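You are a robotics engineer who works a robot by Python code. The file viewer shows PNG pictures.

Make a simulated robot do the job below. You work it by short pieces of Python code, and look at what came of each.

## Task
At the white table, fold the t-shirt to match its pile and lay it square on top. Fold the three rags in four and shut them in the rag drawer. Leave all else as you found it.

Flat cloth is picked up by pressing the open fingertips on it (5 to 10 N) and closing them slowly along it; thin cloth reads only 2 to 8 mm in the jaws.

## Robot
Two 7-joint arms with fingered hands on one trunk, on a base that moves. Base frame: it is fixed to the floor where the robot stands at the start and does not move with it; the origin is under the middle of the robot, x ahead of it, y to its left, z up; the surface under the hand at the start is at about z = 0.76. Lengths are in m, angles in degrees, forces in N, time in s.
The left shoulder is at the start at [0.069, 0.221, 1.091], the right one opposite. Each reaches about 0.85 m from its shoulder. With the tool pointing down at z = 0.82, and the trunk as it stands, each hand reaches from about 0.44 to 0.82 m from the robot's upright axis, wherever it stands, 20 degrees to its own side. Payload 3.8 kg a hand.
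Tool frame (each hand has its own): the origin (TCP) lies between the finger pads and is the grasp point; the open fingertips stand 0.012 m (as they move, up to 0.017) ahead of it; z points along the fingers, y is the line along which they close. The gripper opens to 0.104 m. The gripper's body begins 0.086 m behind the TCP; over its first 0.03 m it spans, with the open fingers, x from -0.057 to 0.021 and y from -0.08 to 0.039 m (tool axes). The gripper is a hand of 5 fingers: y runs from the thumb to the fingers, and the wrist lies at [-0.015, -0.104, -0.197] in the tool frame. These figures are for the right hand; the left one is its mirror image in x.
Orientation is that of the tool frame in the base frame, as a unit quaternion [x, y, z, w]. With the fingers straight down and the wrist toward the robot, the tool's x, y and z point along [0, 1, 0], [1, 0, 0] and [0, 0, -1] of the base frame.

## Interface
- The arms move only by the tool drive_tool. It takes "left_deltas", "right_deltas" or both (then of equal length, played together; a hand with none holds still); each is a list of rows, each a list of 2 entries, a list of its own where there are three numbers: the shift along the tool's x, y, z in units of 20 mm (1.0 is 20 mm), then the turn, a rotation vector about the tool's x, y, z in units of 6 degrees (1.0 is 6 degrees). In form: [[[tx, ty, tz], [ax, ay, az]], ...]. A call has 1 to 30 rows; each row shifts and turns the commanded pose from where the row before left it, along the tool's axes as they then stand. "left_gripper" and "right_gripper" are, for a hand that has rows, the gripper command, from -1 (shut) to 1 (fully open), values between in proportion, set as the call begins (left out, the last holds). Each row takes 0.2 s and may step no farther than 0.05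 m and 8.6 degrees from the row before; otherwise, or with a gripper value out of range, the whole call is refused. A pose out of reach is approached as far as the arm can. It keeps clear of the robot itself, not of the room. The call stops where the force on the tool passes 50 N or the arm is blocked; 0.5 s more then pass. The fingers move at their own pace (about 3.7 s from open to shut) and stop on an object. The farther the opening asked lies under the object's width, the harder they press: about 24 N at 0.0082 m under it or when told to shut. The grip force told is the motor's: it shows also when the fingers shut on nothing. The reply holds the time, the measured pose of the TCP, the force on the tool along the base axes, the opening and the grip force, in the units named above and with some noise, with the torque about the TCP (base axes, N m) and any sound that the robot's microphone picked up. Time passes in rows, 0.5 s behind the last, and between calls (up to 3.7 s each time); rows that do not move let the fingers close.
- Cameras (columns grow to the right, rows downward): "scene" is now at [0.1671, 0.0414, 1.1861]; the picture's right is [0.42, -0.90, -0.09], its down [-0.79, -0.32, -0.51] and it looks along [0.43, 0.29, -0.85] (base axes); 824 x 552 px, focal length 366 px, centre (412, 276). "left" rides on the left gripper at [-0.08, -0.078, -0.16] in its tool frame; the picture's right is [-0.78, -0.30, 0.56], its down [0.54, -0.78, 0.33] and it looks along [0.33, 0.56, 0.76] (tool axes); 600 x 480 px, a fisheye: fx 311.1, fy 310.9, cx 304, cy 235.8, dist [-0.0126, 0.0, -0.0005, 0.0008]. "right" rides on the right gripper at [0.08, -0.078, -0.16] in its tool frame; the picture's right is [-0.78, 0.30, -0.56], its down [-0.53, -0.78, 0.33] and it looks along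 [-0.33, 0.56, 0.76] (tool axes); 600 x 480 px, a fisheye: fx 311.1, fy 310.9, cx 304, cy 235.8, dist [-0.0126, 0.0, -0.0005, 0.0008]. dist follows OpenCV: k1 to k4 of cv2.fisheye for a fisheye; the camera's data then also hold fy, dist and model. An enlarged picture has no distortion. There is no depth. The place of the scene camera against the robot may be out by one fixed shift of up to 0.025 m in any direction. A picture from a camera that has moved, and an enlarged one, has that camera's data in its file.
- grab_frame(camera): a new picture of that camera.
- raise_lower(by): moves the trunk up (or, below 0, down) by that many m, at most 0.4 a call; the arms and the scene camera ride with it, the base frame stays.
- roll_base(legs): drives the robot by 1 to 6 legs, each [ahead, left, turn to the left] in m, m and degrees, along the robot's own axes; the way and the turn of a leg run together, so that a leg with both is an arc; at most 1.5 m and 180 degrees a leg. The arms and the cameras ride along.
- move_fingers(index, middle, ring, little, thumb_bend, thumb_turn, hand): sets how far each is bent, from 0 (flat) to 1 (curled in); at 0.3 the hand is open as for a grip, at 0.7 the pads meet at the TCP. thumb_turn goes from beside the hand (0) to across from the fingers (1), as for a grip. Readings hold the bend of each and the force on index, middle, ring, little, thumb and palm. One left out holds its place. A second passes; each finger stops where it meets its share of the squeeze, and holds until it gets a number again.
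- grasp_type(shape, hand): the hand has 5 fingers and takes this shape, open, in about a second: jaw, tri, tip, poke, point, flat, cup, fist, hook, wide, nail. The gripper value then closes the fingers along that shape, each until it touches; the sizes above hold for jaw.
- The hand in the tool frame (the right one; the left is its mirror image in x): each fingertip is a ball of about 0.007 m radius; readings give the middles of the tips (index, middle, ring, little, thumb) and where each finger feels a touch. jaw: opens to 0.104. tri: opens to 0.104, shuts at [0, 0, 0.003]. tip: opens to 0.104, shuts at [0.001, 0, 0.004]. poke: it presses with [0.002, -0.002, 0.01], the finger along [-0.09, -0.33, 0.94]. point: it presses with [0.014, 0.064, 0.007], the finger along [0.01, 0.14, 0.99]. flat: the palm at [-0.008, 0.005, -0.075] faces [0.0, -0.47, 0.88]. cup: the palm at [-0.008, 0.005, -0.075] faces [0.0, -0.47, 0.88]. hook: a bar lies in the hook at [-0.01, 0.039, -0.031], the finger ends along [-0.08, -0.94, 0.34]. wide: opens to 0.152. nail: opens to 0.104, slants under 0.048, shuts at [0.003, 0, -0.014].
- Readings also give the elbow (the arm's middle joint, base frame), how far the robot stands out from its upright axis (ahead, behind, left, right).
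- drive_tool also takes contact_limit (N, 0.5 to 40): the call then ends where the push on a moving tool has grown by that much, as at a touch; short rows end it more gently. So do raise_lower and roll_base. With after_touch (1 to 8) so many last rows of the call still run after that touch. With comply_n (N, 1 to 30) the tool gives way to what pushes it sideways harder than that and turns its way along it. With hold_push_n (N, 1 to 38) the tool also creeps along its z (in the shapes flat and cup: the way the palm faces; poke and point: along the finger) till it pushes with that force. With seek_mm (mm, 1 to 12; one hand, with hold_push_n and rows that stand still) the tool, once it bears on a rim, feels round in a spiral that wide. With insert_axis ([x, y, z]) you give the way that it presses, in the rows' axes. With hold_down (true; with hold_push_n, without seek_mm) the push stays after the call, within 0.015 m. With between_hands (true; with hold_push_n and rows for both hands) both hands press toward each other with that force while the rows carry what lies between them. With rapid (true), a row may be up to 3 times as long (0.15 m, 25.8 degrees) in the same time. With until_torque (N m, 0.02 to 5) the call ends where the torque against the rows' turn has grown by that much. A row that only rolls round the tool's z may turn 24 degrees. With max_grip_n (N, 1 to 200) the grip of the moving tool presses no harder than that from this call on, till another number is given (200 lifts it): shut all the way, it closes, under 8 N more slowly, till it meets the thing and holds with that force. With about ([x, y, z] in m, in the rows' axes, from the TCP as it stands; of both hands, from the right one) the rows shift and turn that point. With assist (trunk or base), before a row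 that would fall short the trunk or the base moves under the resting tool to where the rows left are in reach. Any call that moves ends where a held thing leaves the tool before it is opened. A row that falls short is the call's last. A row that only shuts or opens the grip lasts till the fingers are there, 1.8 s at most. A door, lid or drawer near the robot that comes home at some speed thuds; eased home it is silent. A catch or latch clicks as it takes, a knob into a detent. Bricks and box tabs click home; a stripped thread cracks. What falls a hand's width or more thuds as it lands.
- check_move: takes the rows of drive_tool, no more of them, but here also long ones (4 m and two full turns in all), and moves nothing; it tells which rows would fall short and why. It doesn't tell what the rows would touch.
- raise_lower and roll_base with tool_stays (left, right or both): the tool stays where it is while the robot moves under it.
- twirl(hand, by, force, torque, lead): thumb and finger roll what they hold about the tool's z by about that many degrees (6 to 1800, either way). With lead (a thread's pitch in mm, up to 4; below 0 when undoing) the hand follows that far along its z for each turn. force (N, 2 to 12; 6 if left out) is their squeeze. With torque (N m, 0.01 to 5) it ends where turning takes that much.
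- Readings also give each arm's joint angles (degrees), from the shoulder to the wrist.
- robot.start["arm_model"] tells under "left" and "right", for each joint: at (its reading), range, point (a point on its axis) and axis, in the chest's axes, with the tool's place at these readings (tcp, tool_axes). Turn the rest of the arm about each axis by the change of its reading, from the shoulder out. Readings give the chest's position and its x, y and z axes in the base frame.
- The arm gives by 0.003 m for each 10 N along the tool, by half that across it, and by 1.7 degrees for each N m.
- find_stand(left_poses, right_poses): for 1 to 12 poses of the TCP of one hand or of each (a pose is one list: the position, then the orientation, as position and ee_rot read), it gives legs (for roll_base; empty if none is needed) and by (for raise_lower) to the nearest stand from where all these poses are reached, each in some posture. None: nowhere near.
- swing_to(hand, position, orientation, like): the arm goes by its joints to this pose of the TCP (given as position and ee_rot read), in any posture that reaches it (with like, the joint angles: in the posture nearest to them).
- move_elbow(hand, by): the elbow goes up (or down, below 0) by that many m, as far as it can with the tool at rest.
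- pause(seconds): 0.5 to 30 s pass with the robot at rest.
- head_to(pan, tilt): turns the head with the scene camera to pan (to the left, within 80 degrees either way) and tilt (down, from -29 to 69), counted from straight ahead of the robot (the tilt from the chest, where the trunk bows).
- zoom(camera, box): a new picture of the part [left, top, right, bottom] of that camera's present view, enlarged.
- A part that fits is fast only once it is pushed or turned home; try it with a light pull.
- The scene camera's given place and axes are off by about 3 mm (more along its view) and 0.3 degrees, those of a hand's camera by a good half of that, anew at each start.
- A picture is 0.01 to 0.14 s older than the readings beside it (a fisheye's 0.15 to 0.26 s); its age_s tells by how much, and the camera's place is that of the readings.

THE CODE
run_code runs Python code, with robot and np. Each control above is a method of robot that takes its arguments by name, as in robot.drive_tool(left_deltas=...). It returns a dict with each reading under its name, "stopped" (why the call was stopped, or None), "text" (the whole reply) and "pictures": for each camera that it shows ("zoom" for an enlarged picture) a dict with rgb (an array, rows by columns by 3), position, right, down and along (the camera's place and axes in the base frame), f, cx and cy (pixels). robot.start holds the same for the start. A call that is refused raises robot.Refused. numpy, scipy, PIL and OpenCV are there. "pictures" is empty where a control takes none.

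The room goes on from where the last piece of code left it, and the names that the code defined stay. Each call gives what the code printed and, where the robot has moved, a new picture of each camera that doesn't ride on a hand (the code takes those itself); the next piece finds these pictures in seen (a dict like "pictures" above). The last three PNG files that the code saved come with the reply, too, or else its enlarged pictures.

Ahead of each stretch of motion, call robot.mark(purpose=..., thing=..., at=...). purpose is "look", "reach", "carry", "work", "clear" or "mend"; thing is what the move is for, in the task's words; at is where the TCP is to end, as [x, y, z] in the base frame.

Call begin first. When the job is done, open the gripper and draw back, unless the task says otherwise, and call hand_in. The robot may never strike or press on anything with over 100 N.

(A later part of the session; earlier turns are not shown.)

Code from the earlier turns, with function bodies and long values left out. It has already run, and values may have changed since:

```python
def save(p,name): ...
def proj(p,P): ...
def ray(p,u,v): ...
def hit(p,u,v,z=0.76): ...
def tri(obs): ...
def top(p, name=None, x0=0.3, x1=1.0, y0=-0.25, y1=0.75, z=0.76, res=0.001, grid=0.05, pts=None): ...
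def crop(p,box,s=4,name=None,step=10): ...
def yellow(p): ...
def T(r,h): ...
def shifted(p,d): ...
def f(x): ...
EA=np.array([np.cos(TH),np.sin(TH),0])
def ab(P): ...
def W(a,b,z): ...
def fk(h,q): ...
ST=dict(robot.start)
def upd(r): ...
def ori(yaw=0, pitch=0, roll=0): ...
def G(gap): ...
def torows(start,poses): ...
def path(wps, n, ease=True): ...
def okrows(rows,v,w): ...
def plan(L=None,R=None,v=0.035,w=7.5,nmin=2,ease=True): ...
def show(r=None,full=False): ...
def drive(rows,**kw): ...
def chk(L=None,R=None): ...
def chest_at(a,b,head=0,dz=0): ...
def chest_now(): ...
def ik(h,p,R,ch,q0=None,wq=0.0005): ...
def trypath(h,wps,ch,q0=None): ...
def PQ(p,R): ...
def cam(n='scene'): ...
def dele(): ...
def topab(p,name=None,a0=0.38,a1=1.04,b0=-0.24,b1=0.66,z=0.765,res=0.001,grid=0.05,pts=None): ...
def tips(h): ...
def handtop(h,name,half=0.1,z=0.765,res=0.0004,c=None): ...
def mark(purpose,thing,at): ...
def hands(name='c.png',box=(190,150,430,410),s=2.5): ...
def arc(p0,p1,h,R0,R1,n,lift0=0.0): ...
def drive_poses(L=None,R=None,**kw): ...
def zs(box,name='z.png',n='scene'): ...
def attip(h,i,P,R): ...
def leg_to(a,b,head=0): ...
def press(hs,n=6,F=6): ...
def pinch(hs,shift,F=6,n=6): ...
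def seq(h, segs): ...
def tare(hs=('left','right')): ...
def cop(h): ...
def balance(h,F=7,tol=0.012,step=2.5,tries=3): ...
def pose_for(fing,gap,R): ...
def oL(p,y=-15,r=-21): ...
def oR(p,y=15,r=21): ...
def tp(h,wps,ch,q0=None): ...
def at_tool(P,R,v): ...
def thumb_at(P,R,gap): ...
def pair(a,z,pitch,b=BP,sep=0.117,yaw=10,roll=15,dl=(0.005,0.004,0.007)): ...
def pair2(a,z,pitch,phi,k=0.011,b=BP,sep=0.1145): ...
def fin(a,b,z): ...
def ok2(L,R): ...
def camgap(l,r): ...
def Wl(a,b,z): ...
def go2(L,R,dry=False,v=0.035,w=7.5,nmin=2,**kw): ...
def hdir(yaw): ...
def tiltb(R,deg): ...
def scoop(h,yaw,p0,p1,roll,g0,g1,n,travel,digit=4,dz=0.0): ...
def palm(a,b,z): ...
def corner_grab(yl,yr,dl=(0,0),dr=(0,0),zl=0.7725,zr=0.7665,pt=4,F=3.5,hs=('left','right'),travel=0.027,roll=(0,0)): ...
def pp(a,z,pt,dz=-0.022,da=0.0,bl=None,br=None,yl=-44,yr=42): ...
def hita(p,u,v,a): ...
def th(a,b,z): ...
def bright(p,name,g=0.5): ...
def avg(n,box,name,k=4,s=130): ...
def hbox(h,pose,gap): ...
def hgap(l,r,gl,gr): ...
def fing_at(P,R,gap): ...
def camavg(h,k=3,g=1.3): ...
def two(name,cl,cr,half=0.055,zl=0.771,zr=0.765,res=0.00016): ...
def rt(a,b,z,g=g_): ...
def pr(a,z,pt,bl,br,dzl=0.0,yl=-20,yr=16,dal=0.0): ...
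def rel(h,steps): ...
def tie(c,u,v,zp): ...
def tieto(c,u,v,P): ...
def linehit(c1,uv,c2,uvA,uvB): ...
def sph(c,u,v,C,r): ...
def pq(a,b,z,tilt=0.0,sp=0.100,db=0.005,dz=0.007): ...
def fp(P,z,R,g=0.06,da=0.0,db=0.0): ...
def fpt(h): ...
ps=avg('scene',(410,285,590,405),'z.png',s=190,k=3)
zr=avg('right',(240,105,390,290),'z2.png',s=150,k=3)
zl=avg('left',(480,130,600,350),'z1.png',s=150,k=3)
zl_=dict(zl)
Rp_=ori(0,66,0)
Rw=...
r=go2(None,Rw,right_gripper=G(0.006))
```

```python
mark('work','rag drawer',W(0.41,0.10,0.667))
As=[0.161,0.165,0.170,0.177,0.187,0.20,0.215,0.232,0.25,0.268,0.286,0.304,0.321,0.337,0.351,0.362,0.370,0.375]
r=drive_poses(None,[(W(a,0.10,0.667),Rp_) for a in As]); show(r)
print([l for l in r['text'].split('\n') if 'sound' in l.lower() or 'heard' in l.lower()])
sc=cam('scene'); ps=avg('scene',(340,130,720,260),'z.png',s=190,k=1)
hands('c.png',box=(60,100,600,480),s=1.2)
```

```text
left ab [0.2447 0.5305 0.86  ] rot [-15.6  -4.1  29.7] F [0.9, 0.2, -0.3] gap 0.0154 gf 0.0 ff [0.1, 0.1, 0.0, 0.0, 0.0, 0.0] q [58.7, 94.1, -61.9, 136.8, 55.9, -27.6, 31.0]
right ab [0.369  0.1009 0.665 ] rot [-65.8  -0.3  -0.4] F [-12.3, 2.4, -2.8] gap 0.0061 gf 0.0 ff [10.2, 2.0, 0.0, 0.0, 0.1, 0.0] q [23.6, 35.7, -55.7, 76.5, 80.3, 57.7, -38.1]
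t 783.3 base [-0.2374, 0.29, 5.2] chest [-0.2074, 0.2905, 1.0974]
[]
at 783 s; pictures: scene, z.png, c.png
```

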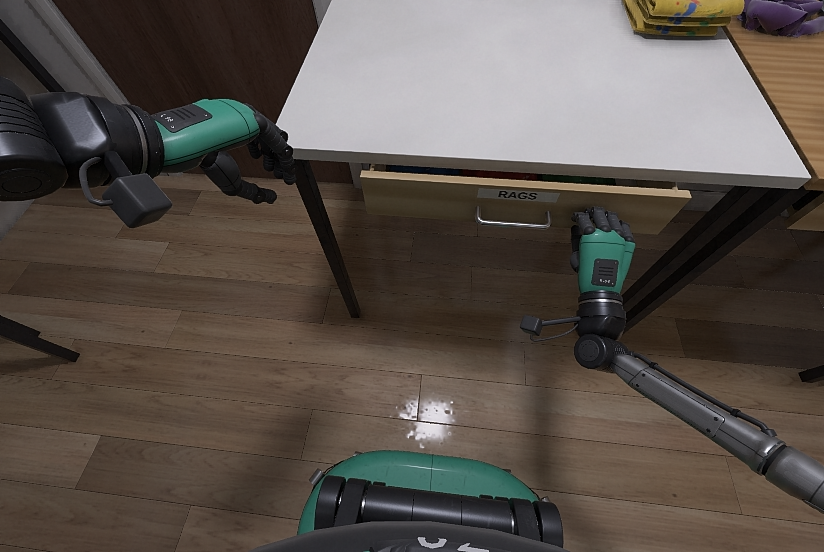

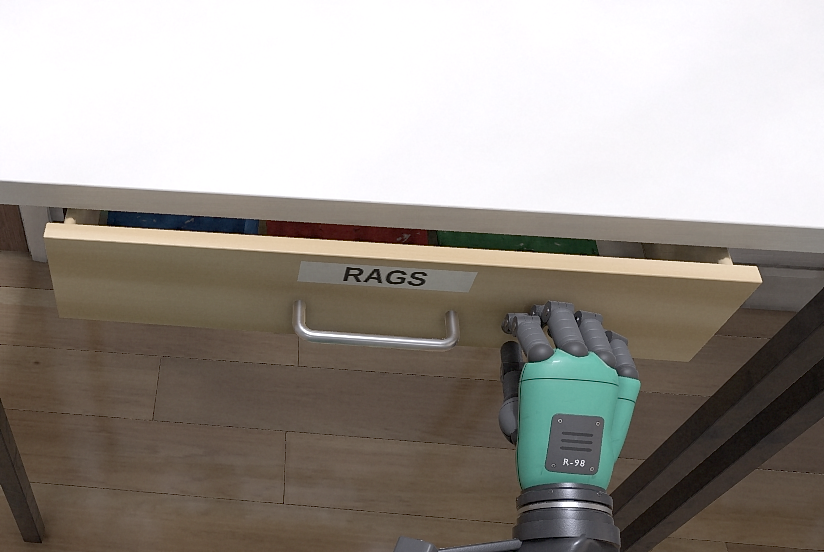

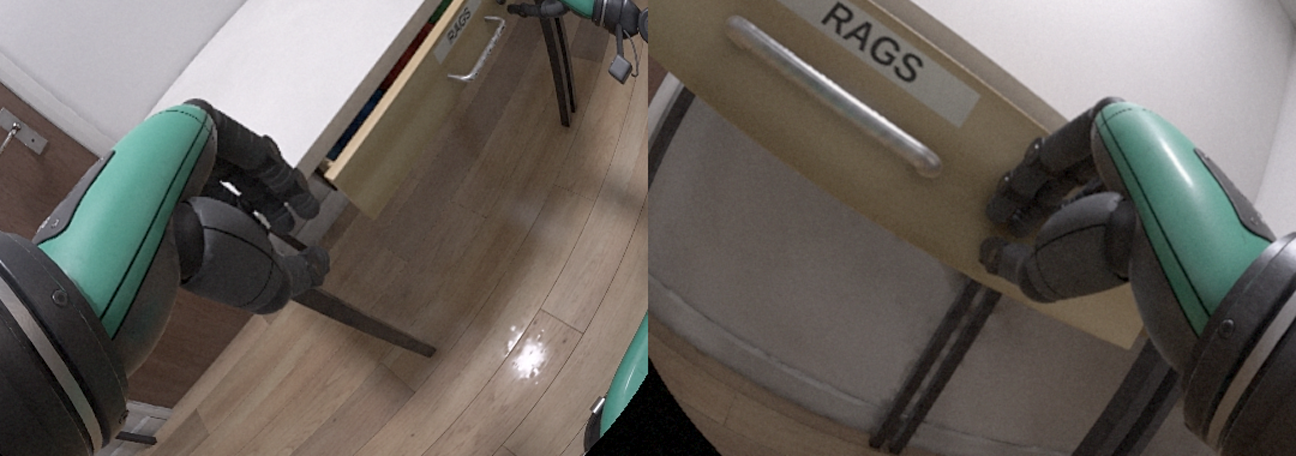

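```python
p0,R0=T(ST,'right')
r=drive_poses(None,[(p0+EA*0.004*i,R0) for i in range(1,13)],contact_limit=7); show(r)
print([l for l in r['text'].split('\n') if 'sound' in l.lower() or 'heard' in l.lower()])
ps=avg('scene',(340,130,720,260),'z.png',s=190,k=1)
hands('c.png',box=(60,60,600,440),s=1.2)
```

```text
STOPPED stopped in row 11 (right hand): the force on the tool changed by as much as was asked; the commanded pose now lies on the row's line, as far along as the tool got
STOPPED stopped in row 11 (right hand): the force on the tool changed by as much as was asked; the commanded pose now lies on the row's line, as far along as the tool got
left ab [0.245  0.5306 0.8599] rot [-15.6  -4.3  29.7] F [0.8, -0.1, -0.2] gap 0.0154 gf 0.1 ff [0.0, 0.0, 0.0, 0.1, 0.1, 0.1] q [58.6, 94.0, -62.0, 136.7, 55.8, -27.6, 31.0]
right ab [0.4013 0.101  0.6643] rot [-65.8  -0.1  -0.5] F [-6.7, 1.8, -2.8] gap 0.0059 gf 0.0 ff [7.3, 0.1, 0.1, 0.1, 0.0, 0.0] q [28.9, 32.8, -57.1, 69.6, 79.8, 56.0, -35.1]
t 786.0 base [-0.2372, 0.29, 5.2] chest [-0.2071, 0.2906, 1.0977]
['heard: thud']
at 786 s; pictures: scene, z.png, c.png
```

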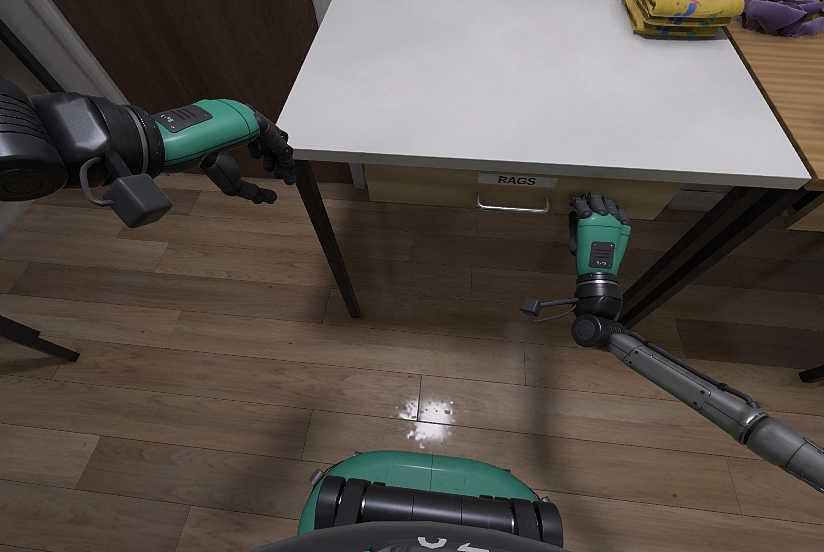

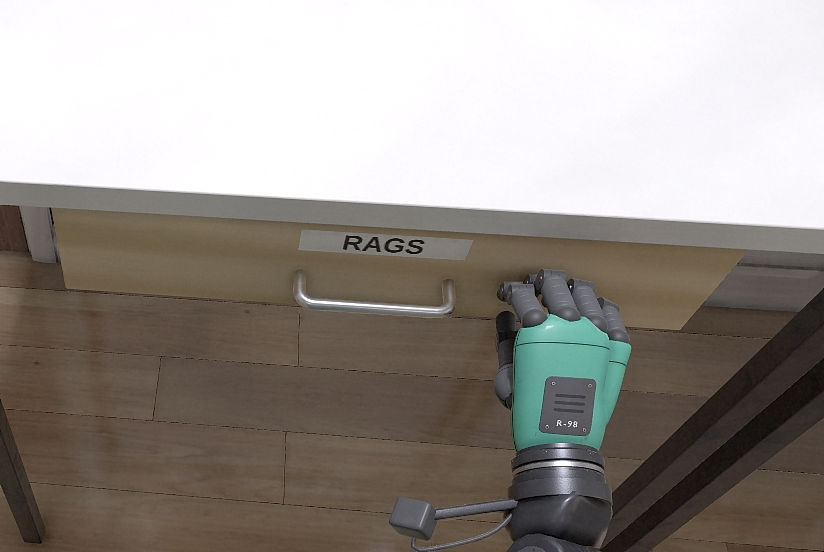

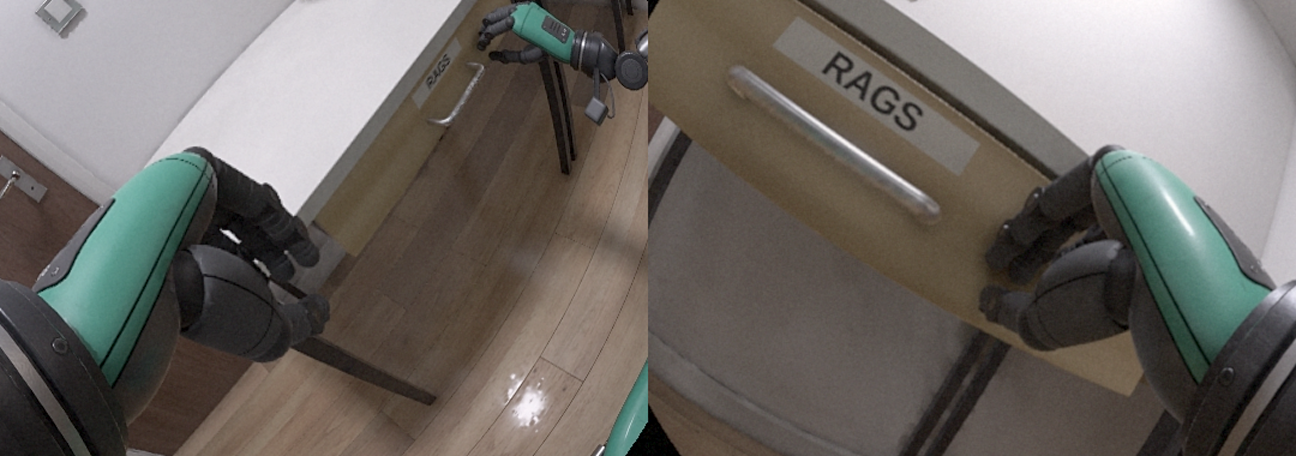

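```python
mark('clear','rag drawer',W(0.23,0.07,0.72))
r=go2([(W(0.235,0.533,0.862),ori(-30,16))],[(W(0.35,0.10,0.668),Rp_),(W(0.23,0.075,0.70),Rp_)],left_gripper=1,right_gripper=1,nmin=12)
ps=avg('scene',(460,160,580,240),'z.png',s=170,k=3)
Rp=cam('right'); u=proj(Rp,W(0.42,0.21,0.70)); print(u)
zr=avg('right',(u[0]-70,u[1]-60,u[0]+70,u[1]+60),'z2.png',s=130,k=3)
pp_=avg('scene',(600,0,780,70),'z1.png',s=220,k=2)
```

```text
n 12 camgap 0.475 tcpgap 0.479 ok
left ab [0.2355 0.5324 0.8617] rot [-15.6  -4.3  29.7] F [1.1, 0.0, 0.0] gap 0.0956 gf 0.0 ff [0.1, 0.1, 0.1, 0.0, 0.0, 0.0] q [58.4, 96.6, -62.2, 138.6, 55.7, -26.4, 31.7]
right ab [0.2326 0.0751 0.7015] rot [-66.1  -0.2   0.5] F [0.8, 2.2, -1.0] gap 0.0988 gf 0.0 ff [0.1, 0.0, 0.0, 0.0, 0.1, 0.0] q [4.6, 54.0, -55.7, 103.5, 82.6, 71.1, -44.8]
t 788.8 base [-0.2374, 0.29, 5.2] chest [-0.2064, 0.2905, 1.0978]
[141.92558034 202.64815192]
at 790 s; pictures: scene, z.png, z2.png, z1.png
```

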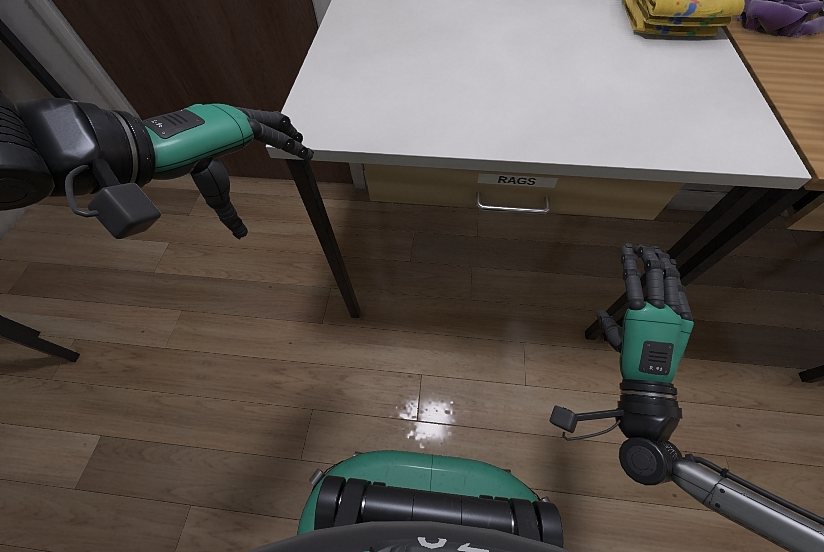

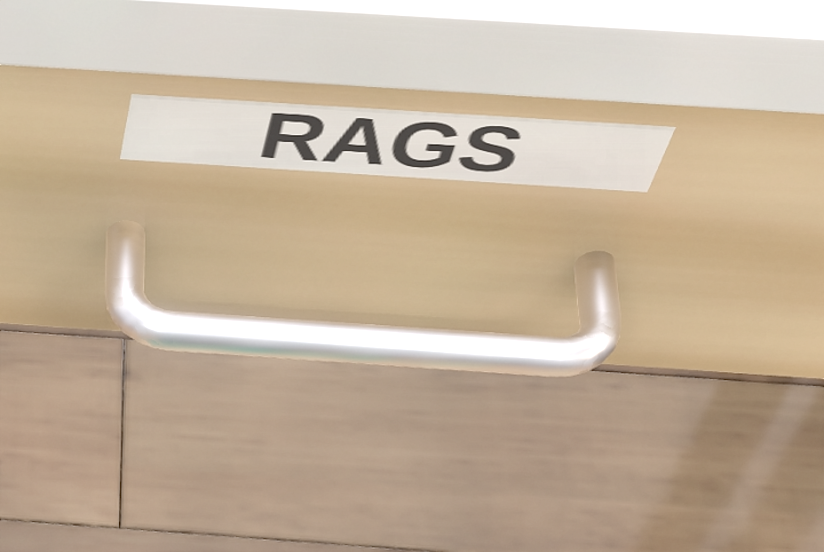

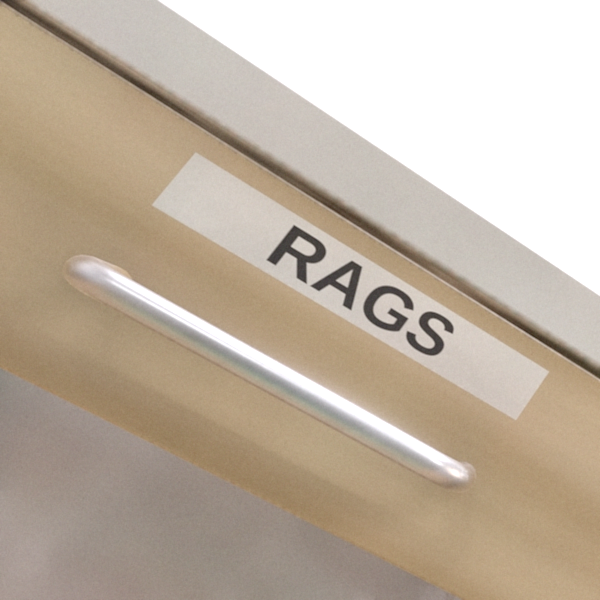

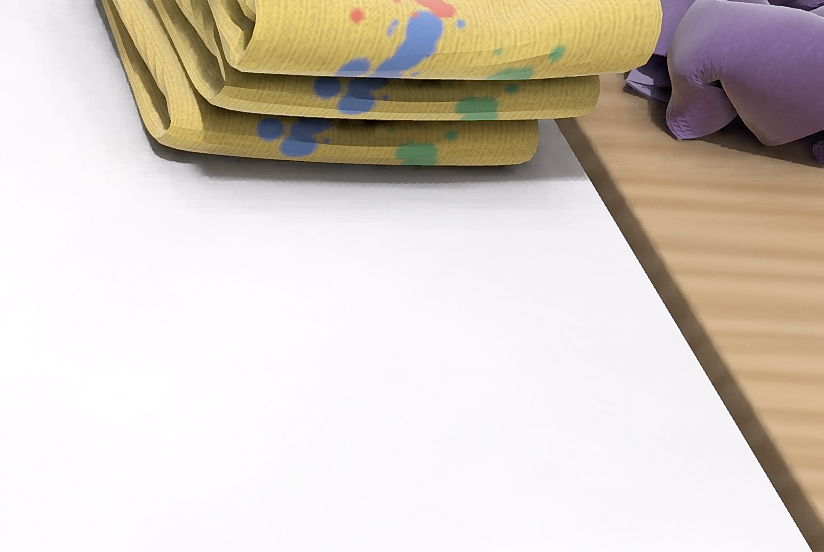

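```python
for k,o in {'ul':[(ps,132,94),(zr,196,153)],'ll':[(ps,120,158),(zr,153,205)],'ur':[(ps,676,128),(zr,548,372)],'lr':[(ps,648,192),(zr,517,420)]}.items():
    X,res=tri(o); print(k,np.round(ab(X),4),res)
print('table edge',np.round(ab(hit(ps,500,18,0.762)),4))
Lp=cam('left'); u=proj(Lp,W(0.87,-0.11,0.81)); print(u)
zl=avg('left',(u[0]-45,u[1]-40,u[0]+45,u[1]+40),'z1.png',s=200,k=3)
```

```text
ul [0.421  0.2775 0.7216] [0.0019 0.0019]
ll [0.421  0.2775 0.6998] [0.0019 0.0019]
ur [0.4222 0.1465 0.7212] [0.002 0.002]
lr [0.422  0.1462 0.6995] [0.0017 0.0017]
table edge [0.4115 0.1976 0.762 ]
[339.79240254  27.69552827]
Traceback (most recent call last):
  File "code290", line 5, in <module>
    zl=avg('left',(u[0]-45,u[1]-40,u[0]+45,u[1]+40),'z1.png',s=200,k=3)
  File "code177", line 4, in avg
    ps=[robot.zoom(camera=n,box=[int(x) for x in box])['pictures']['zoom'] for _ in range(k)]
        ~~~~~~~~~~^^^^^^^^^^^^^^^^^^^^^^^^^^^^^^^^^^^^
Refused: -12 is not a number from 0 to 480
at 792 s; pictures: none, as the robot has not moved
```

```python
zl=avg('left',(295,0,385,72),'z1.png',s=200,k=3)
show(ST)
```

```text
left ab [0.2355 0.5324 0.8617] rot [-15.6  -4.3  29.7] F [1.1, 0.0, 0.0] gap 0.0956 gf 0.0 ff [0.1, 0.1, 0.1, 0.0, 0.0, 0.0] q [58.4, 96.6, -62.2, 138.6, 55.7, -26.4, 31.7]
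right ab [0.2326 0.0751 0.7015] rot [-66.1  -0.2   0.5] F [0.8, 2.2, -1.0] gap 0.0988 gf 0.0 ff [0.1, 0.0, 0.0, 0.0, 0.1, 0.0] q [4.6, 54.0, -55.7, 103.5, 82.6, 71.1, -44.8]
t 788.8 base [-0.2374, 0.29, 5.2] chest [-0.2064, 0.2905, 1.0978]
at 795 s; pictures: z1.png
```

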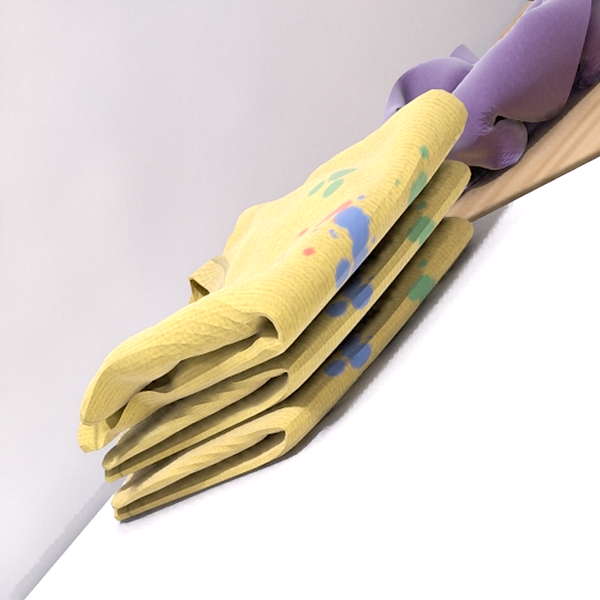

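Request:
hand_in()

```text
Handed in.
```

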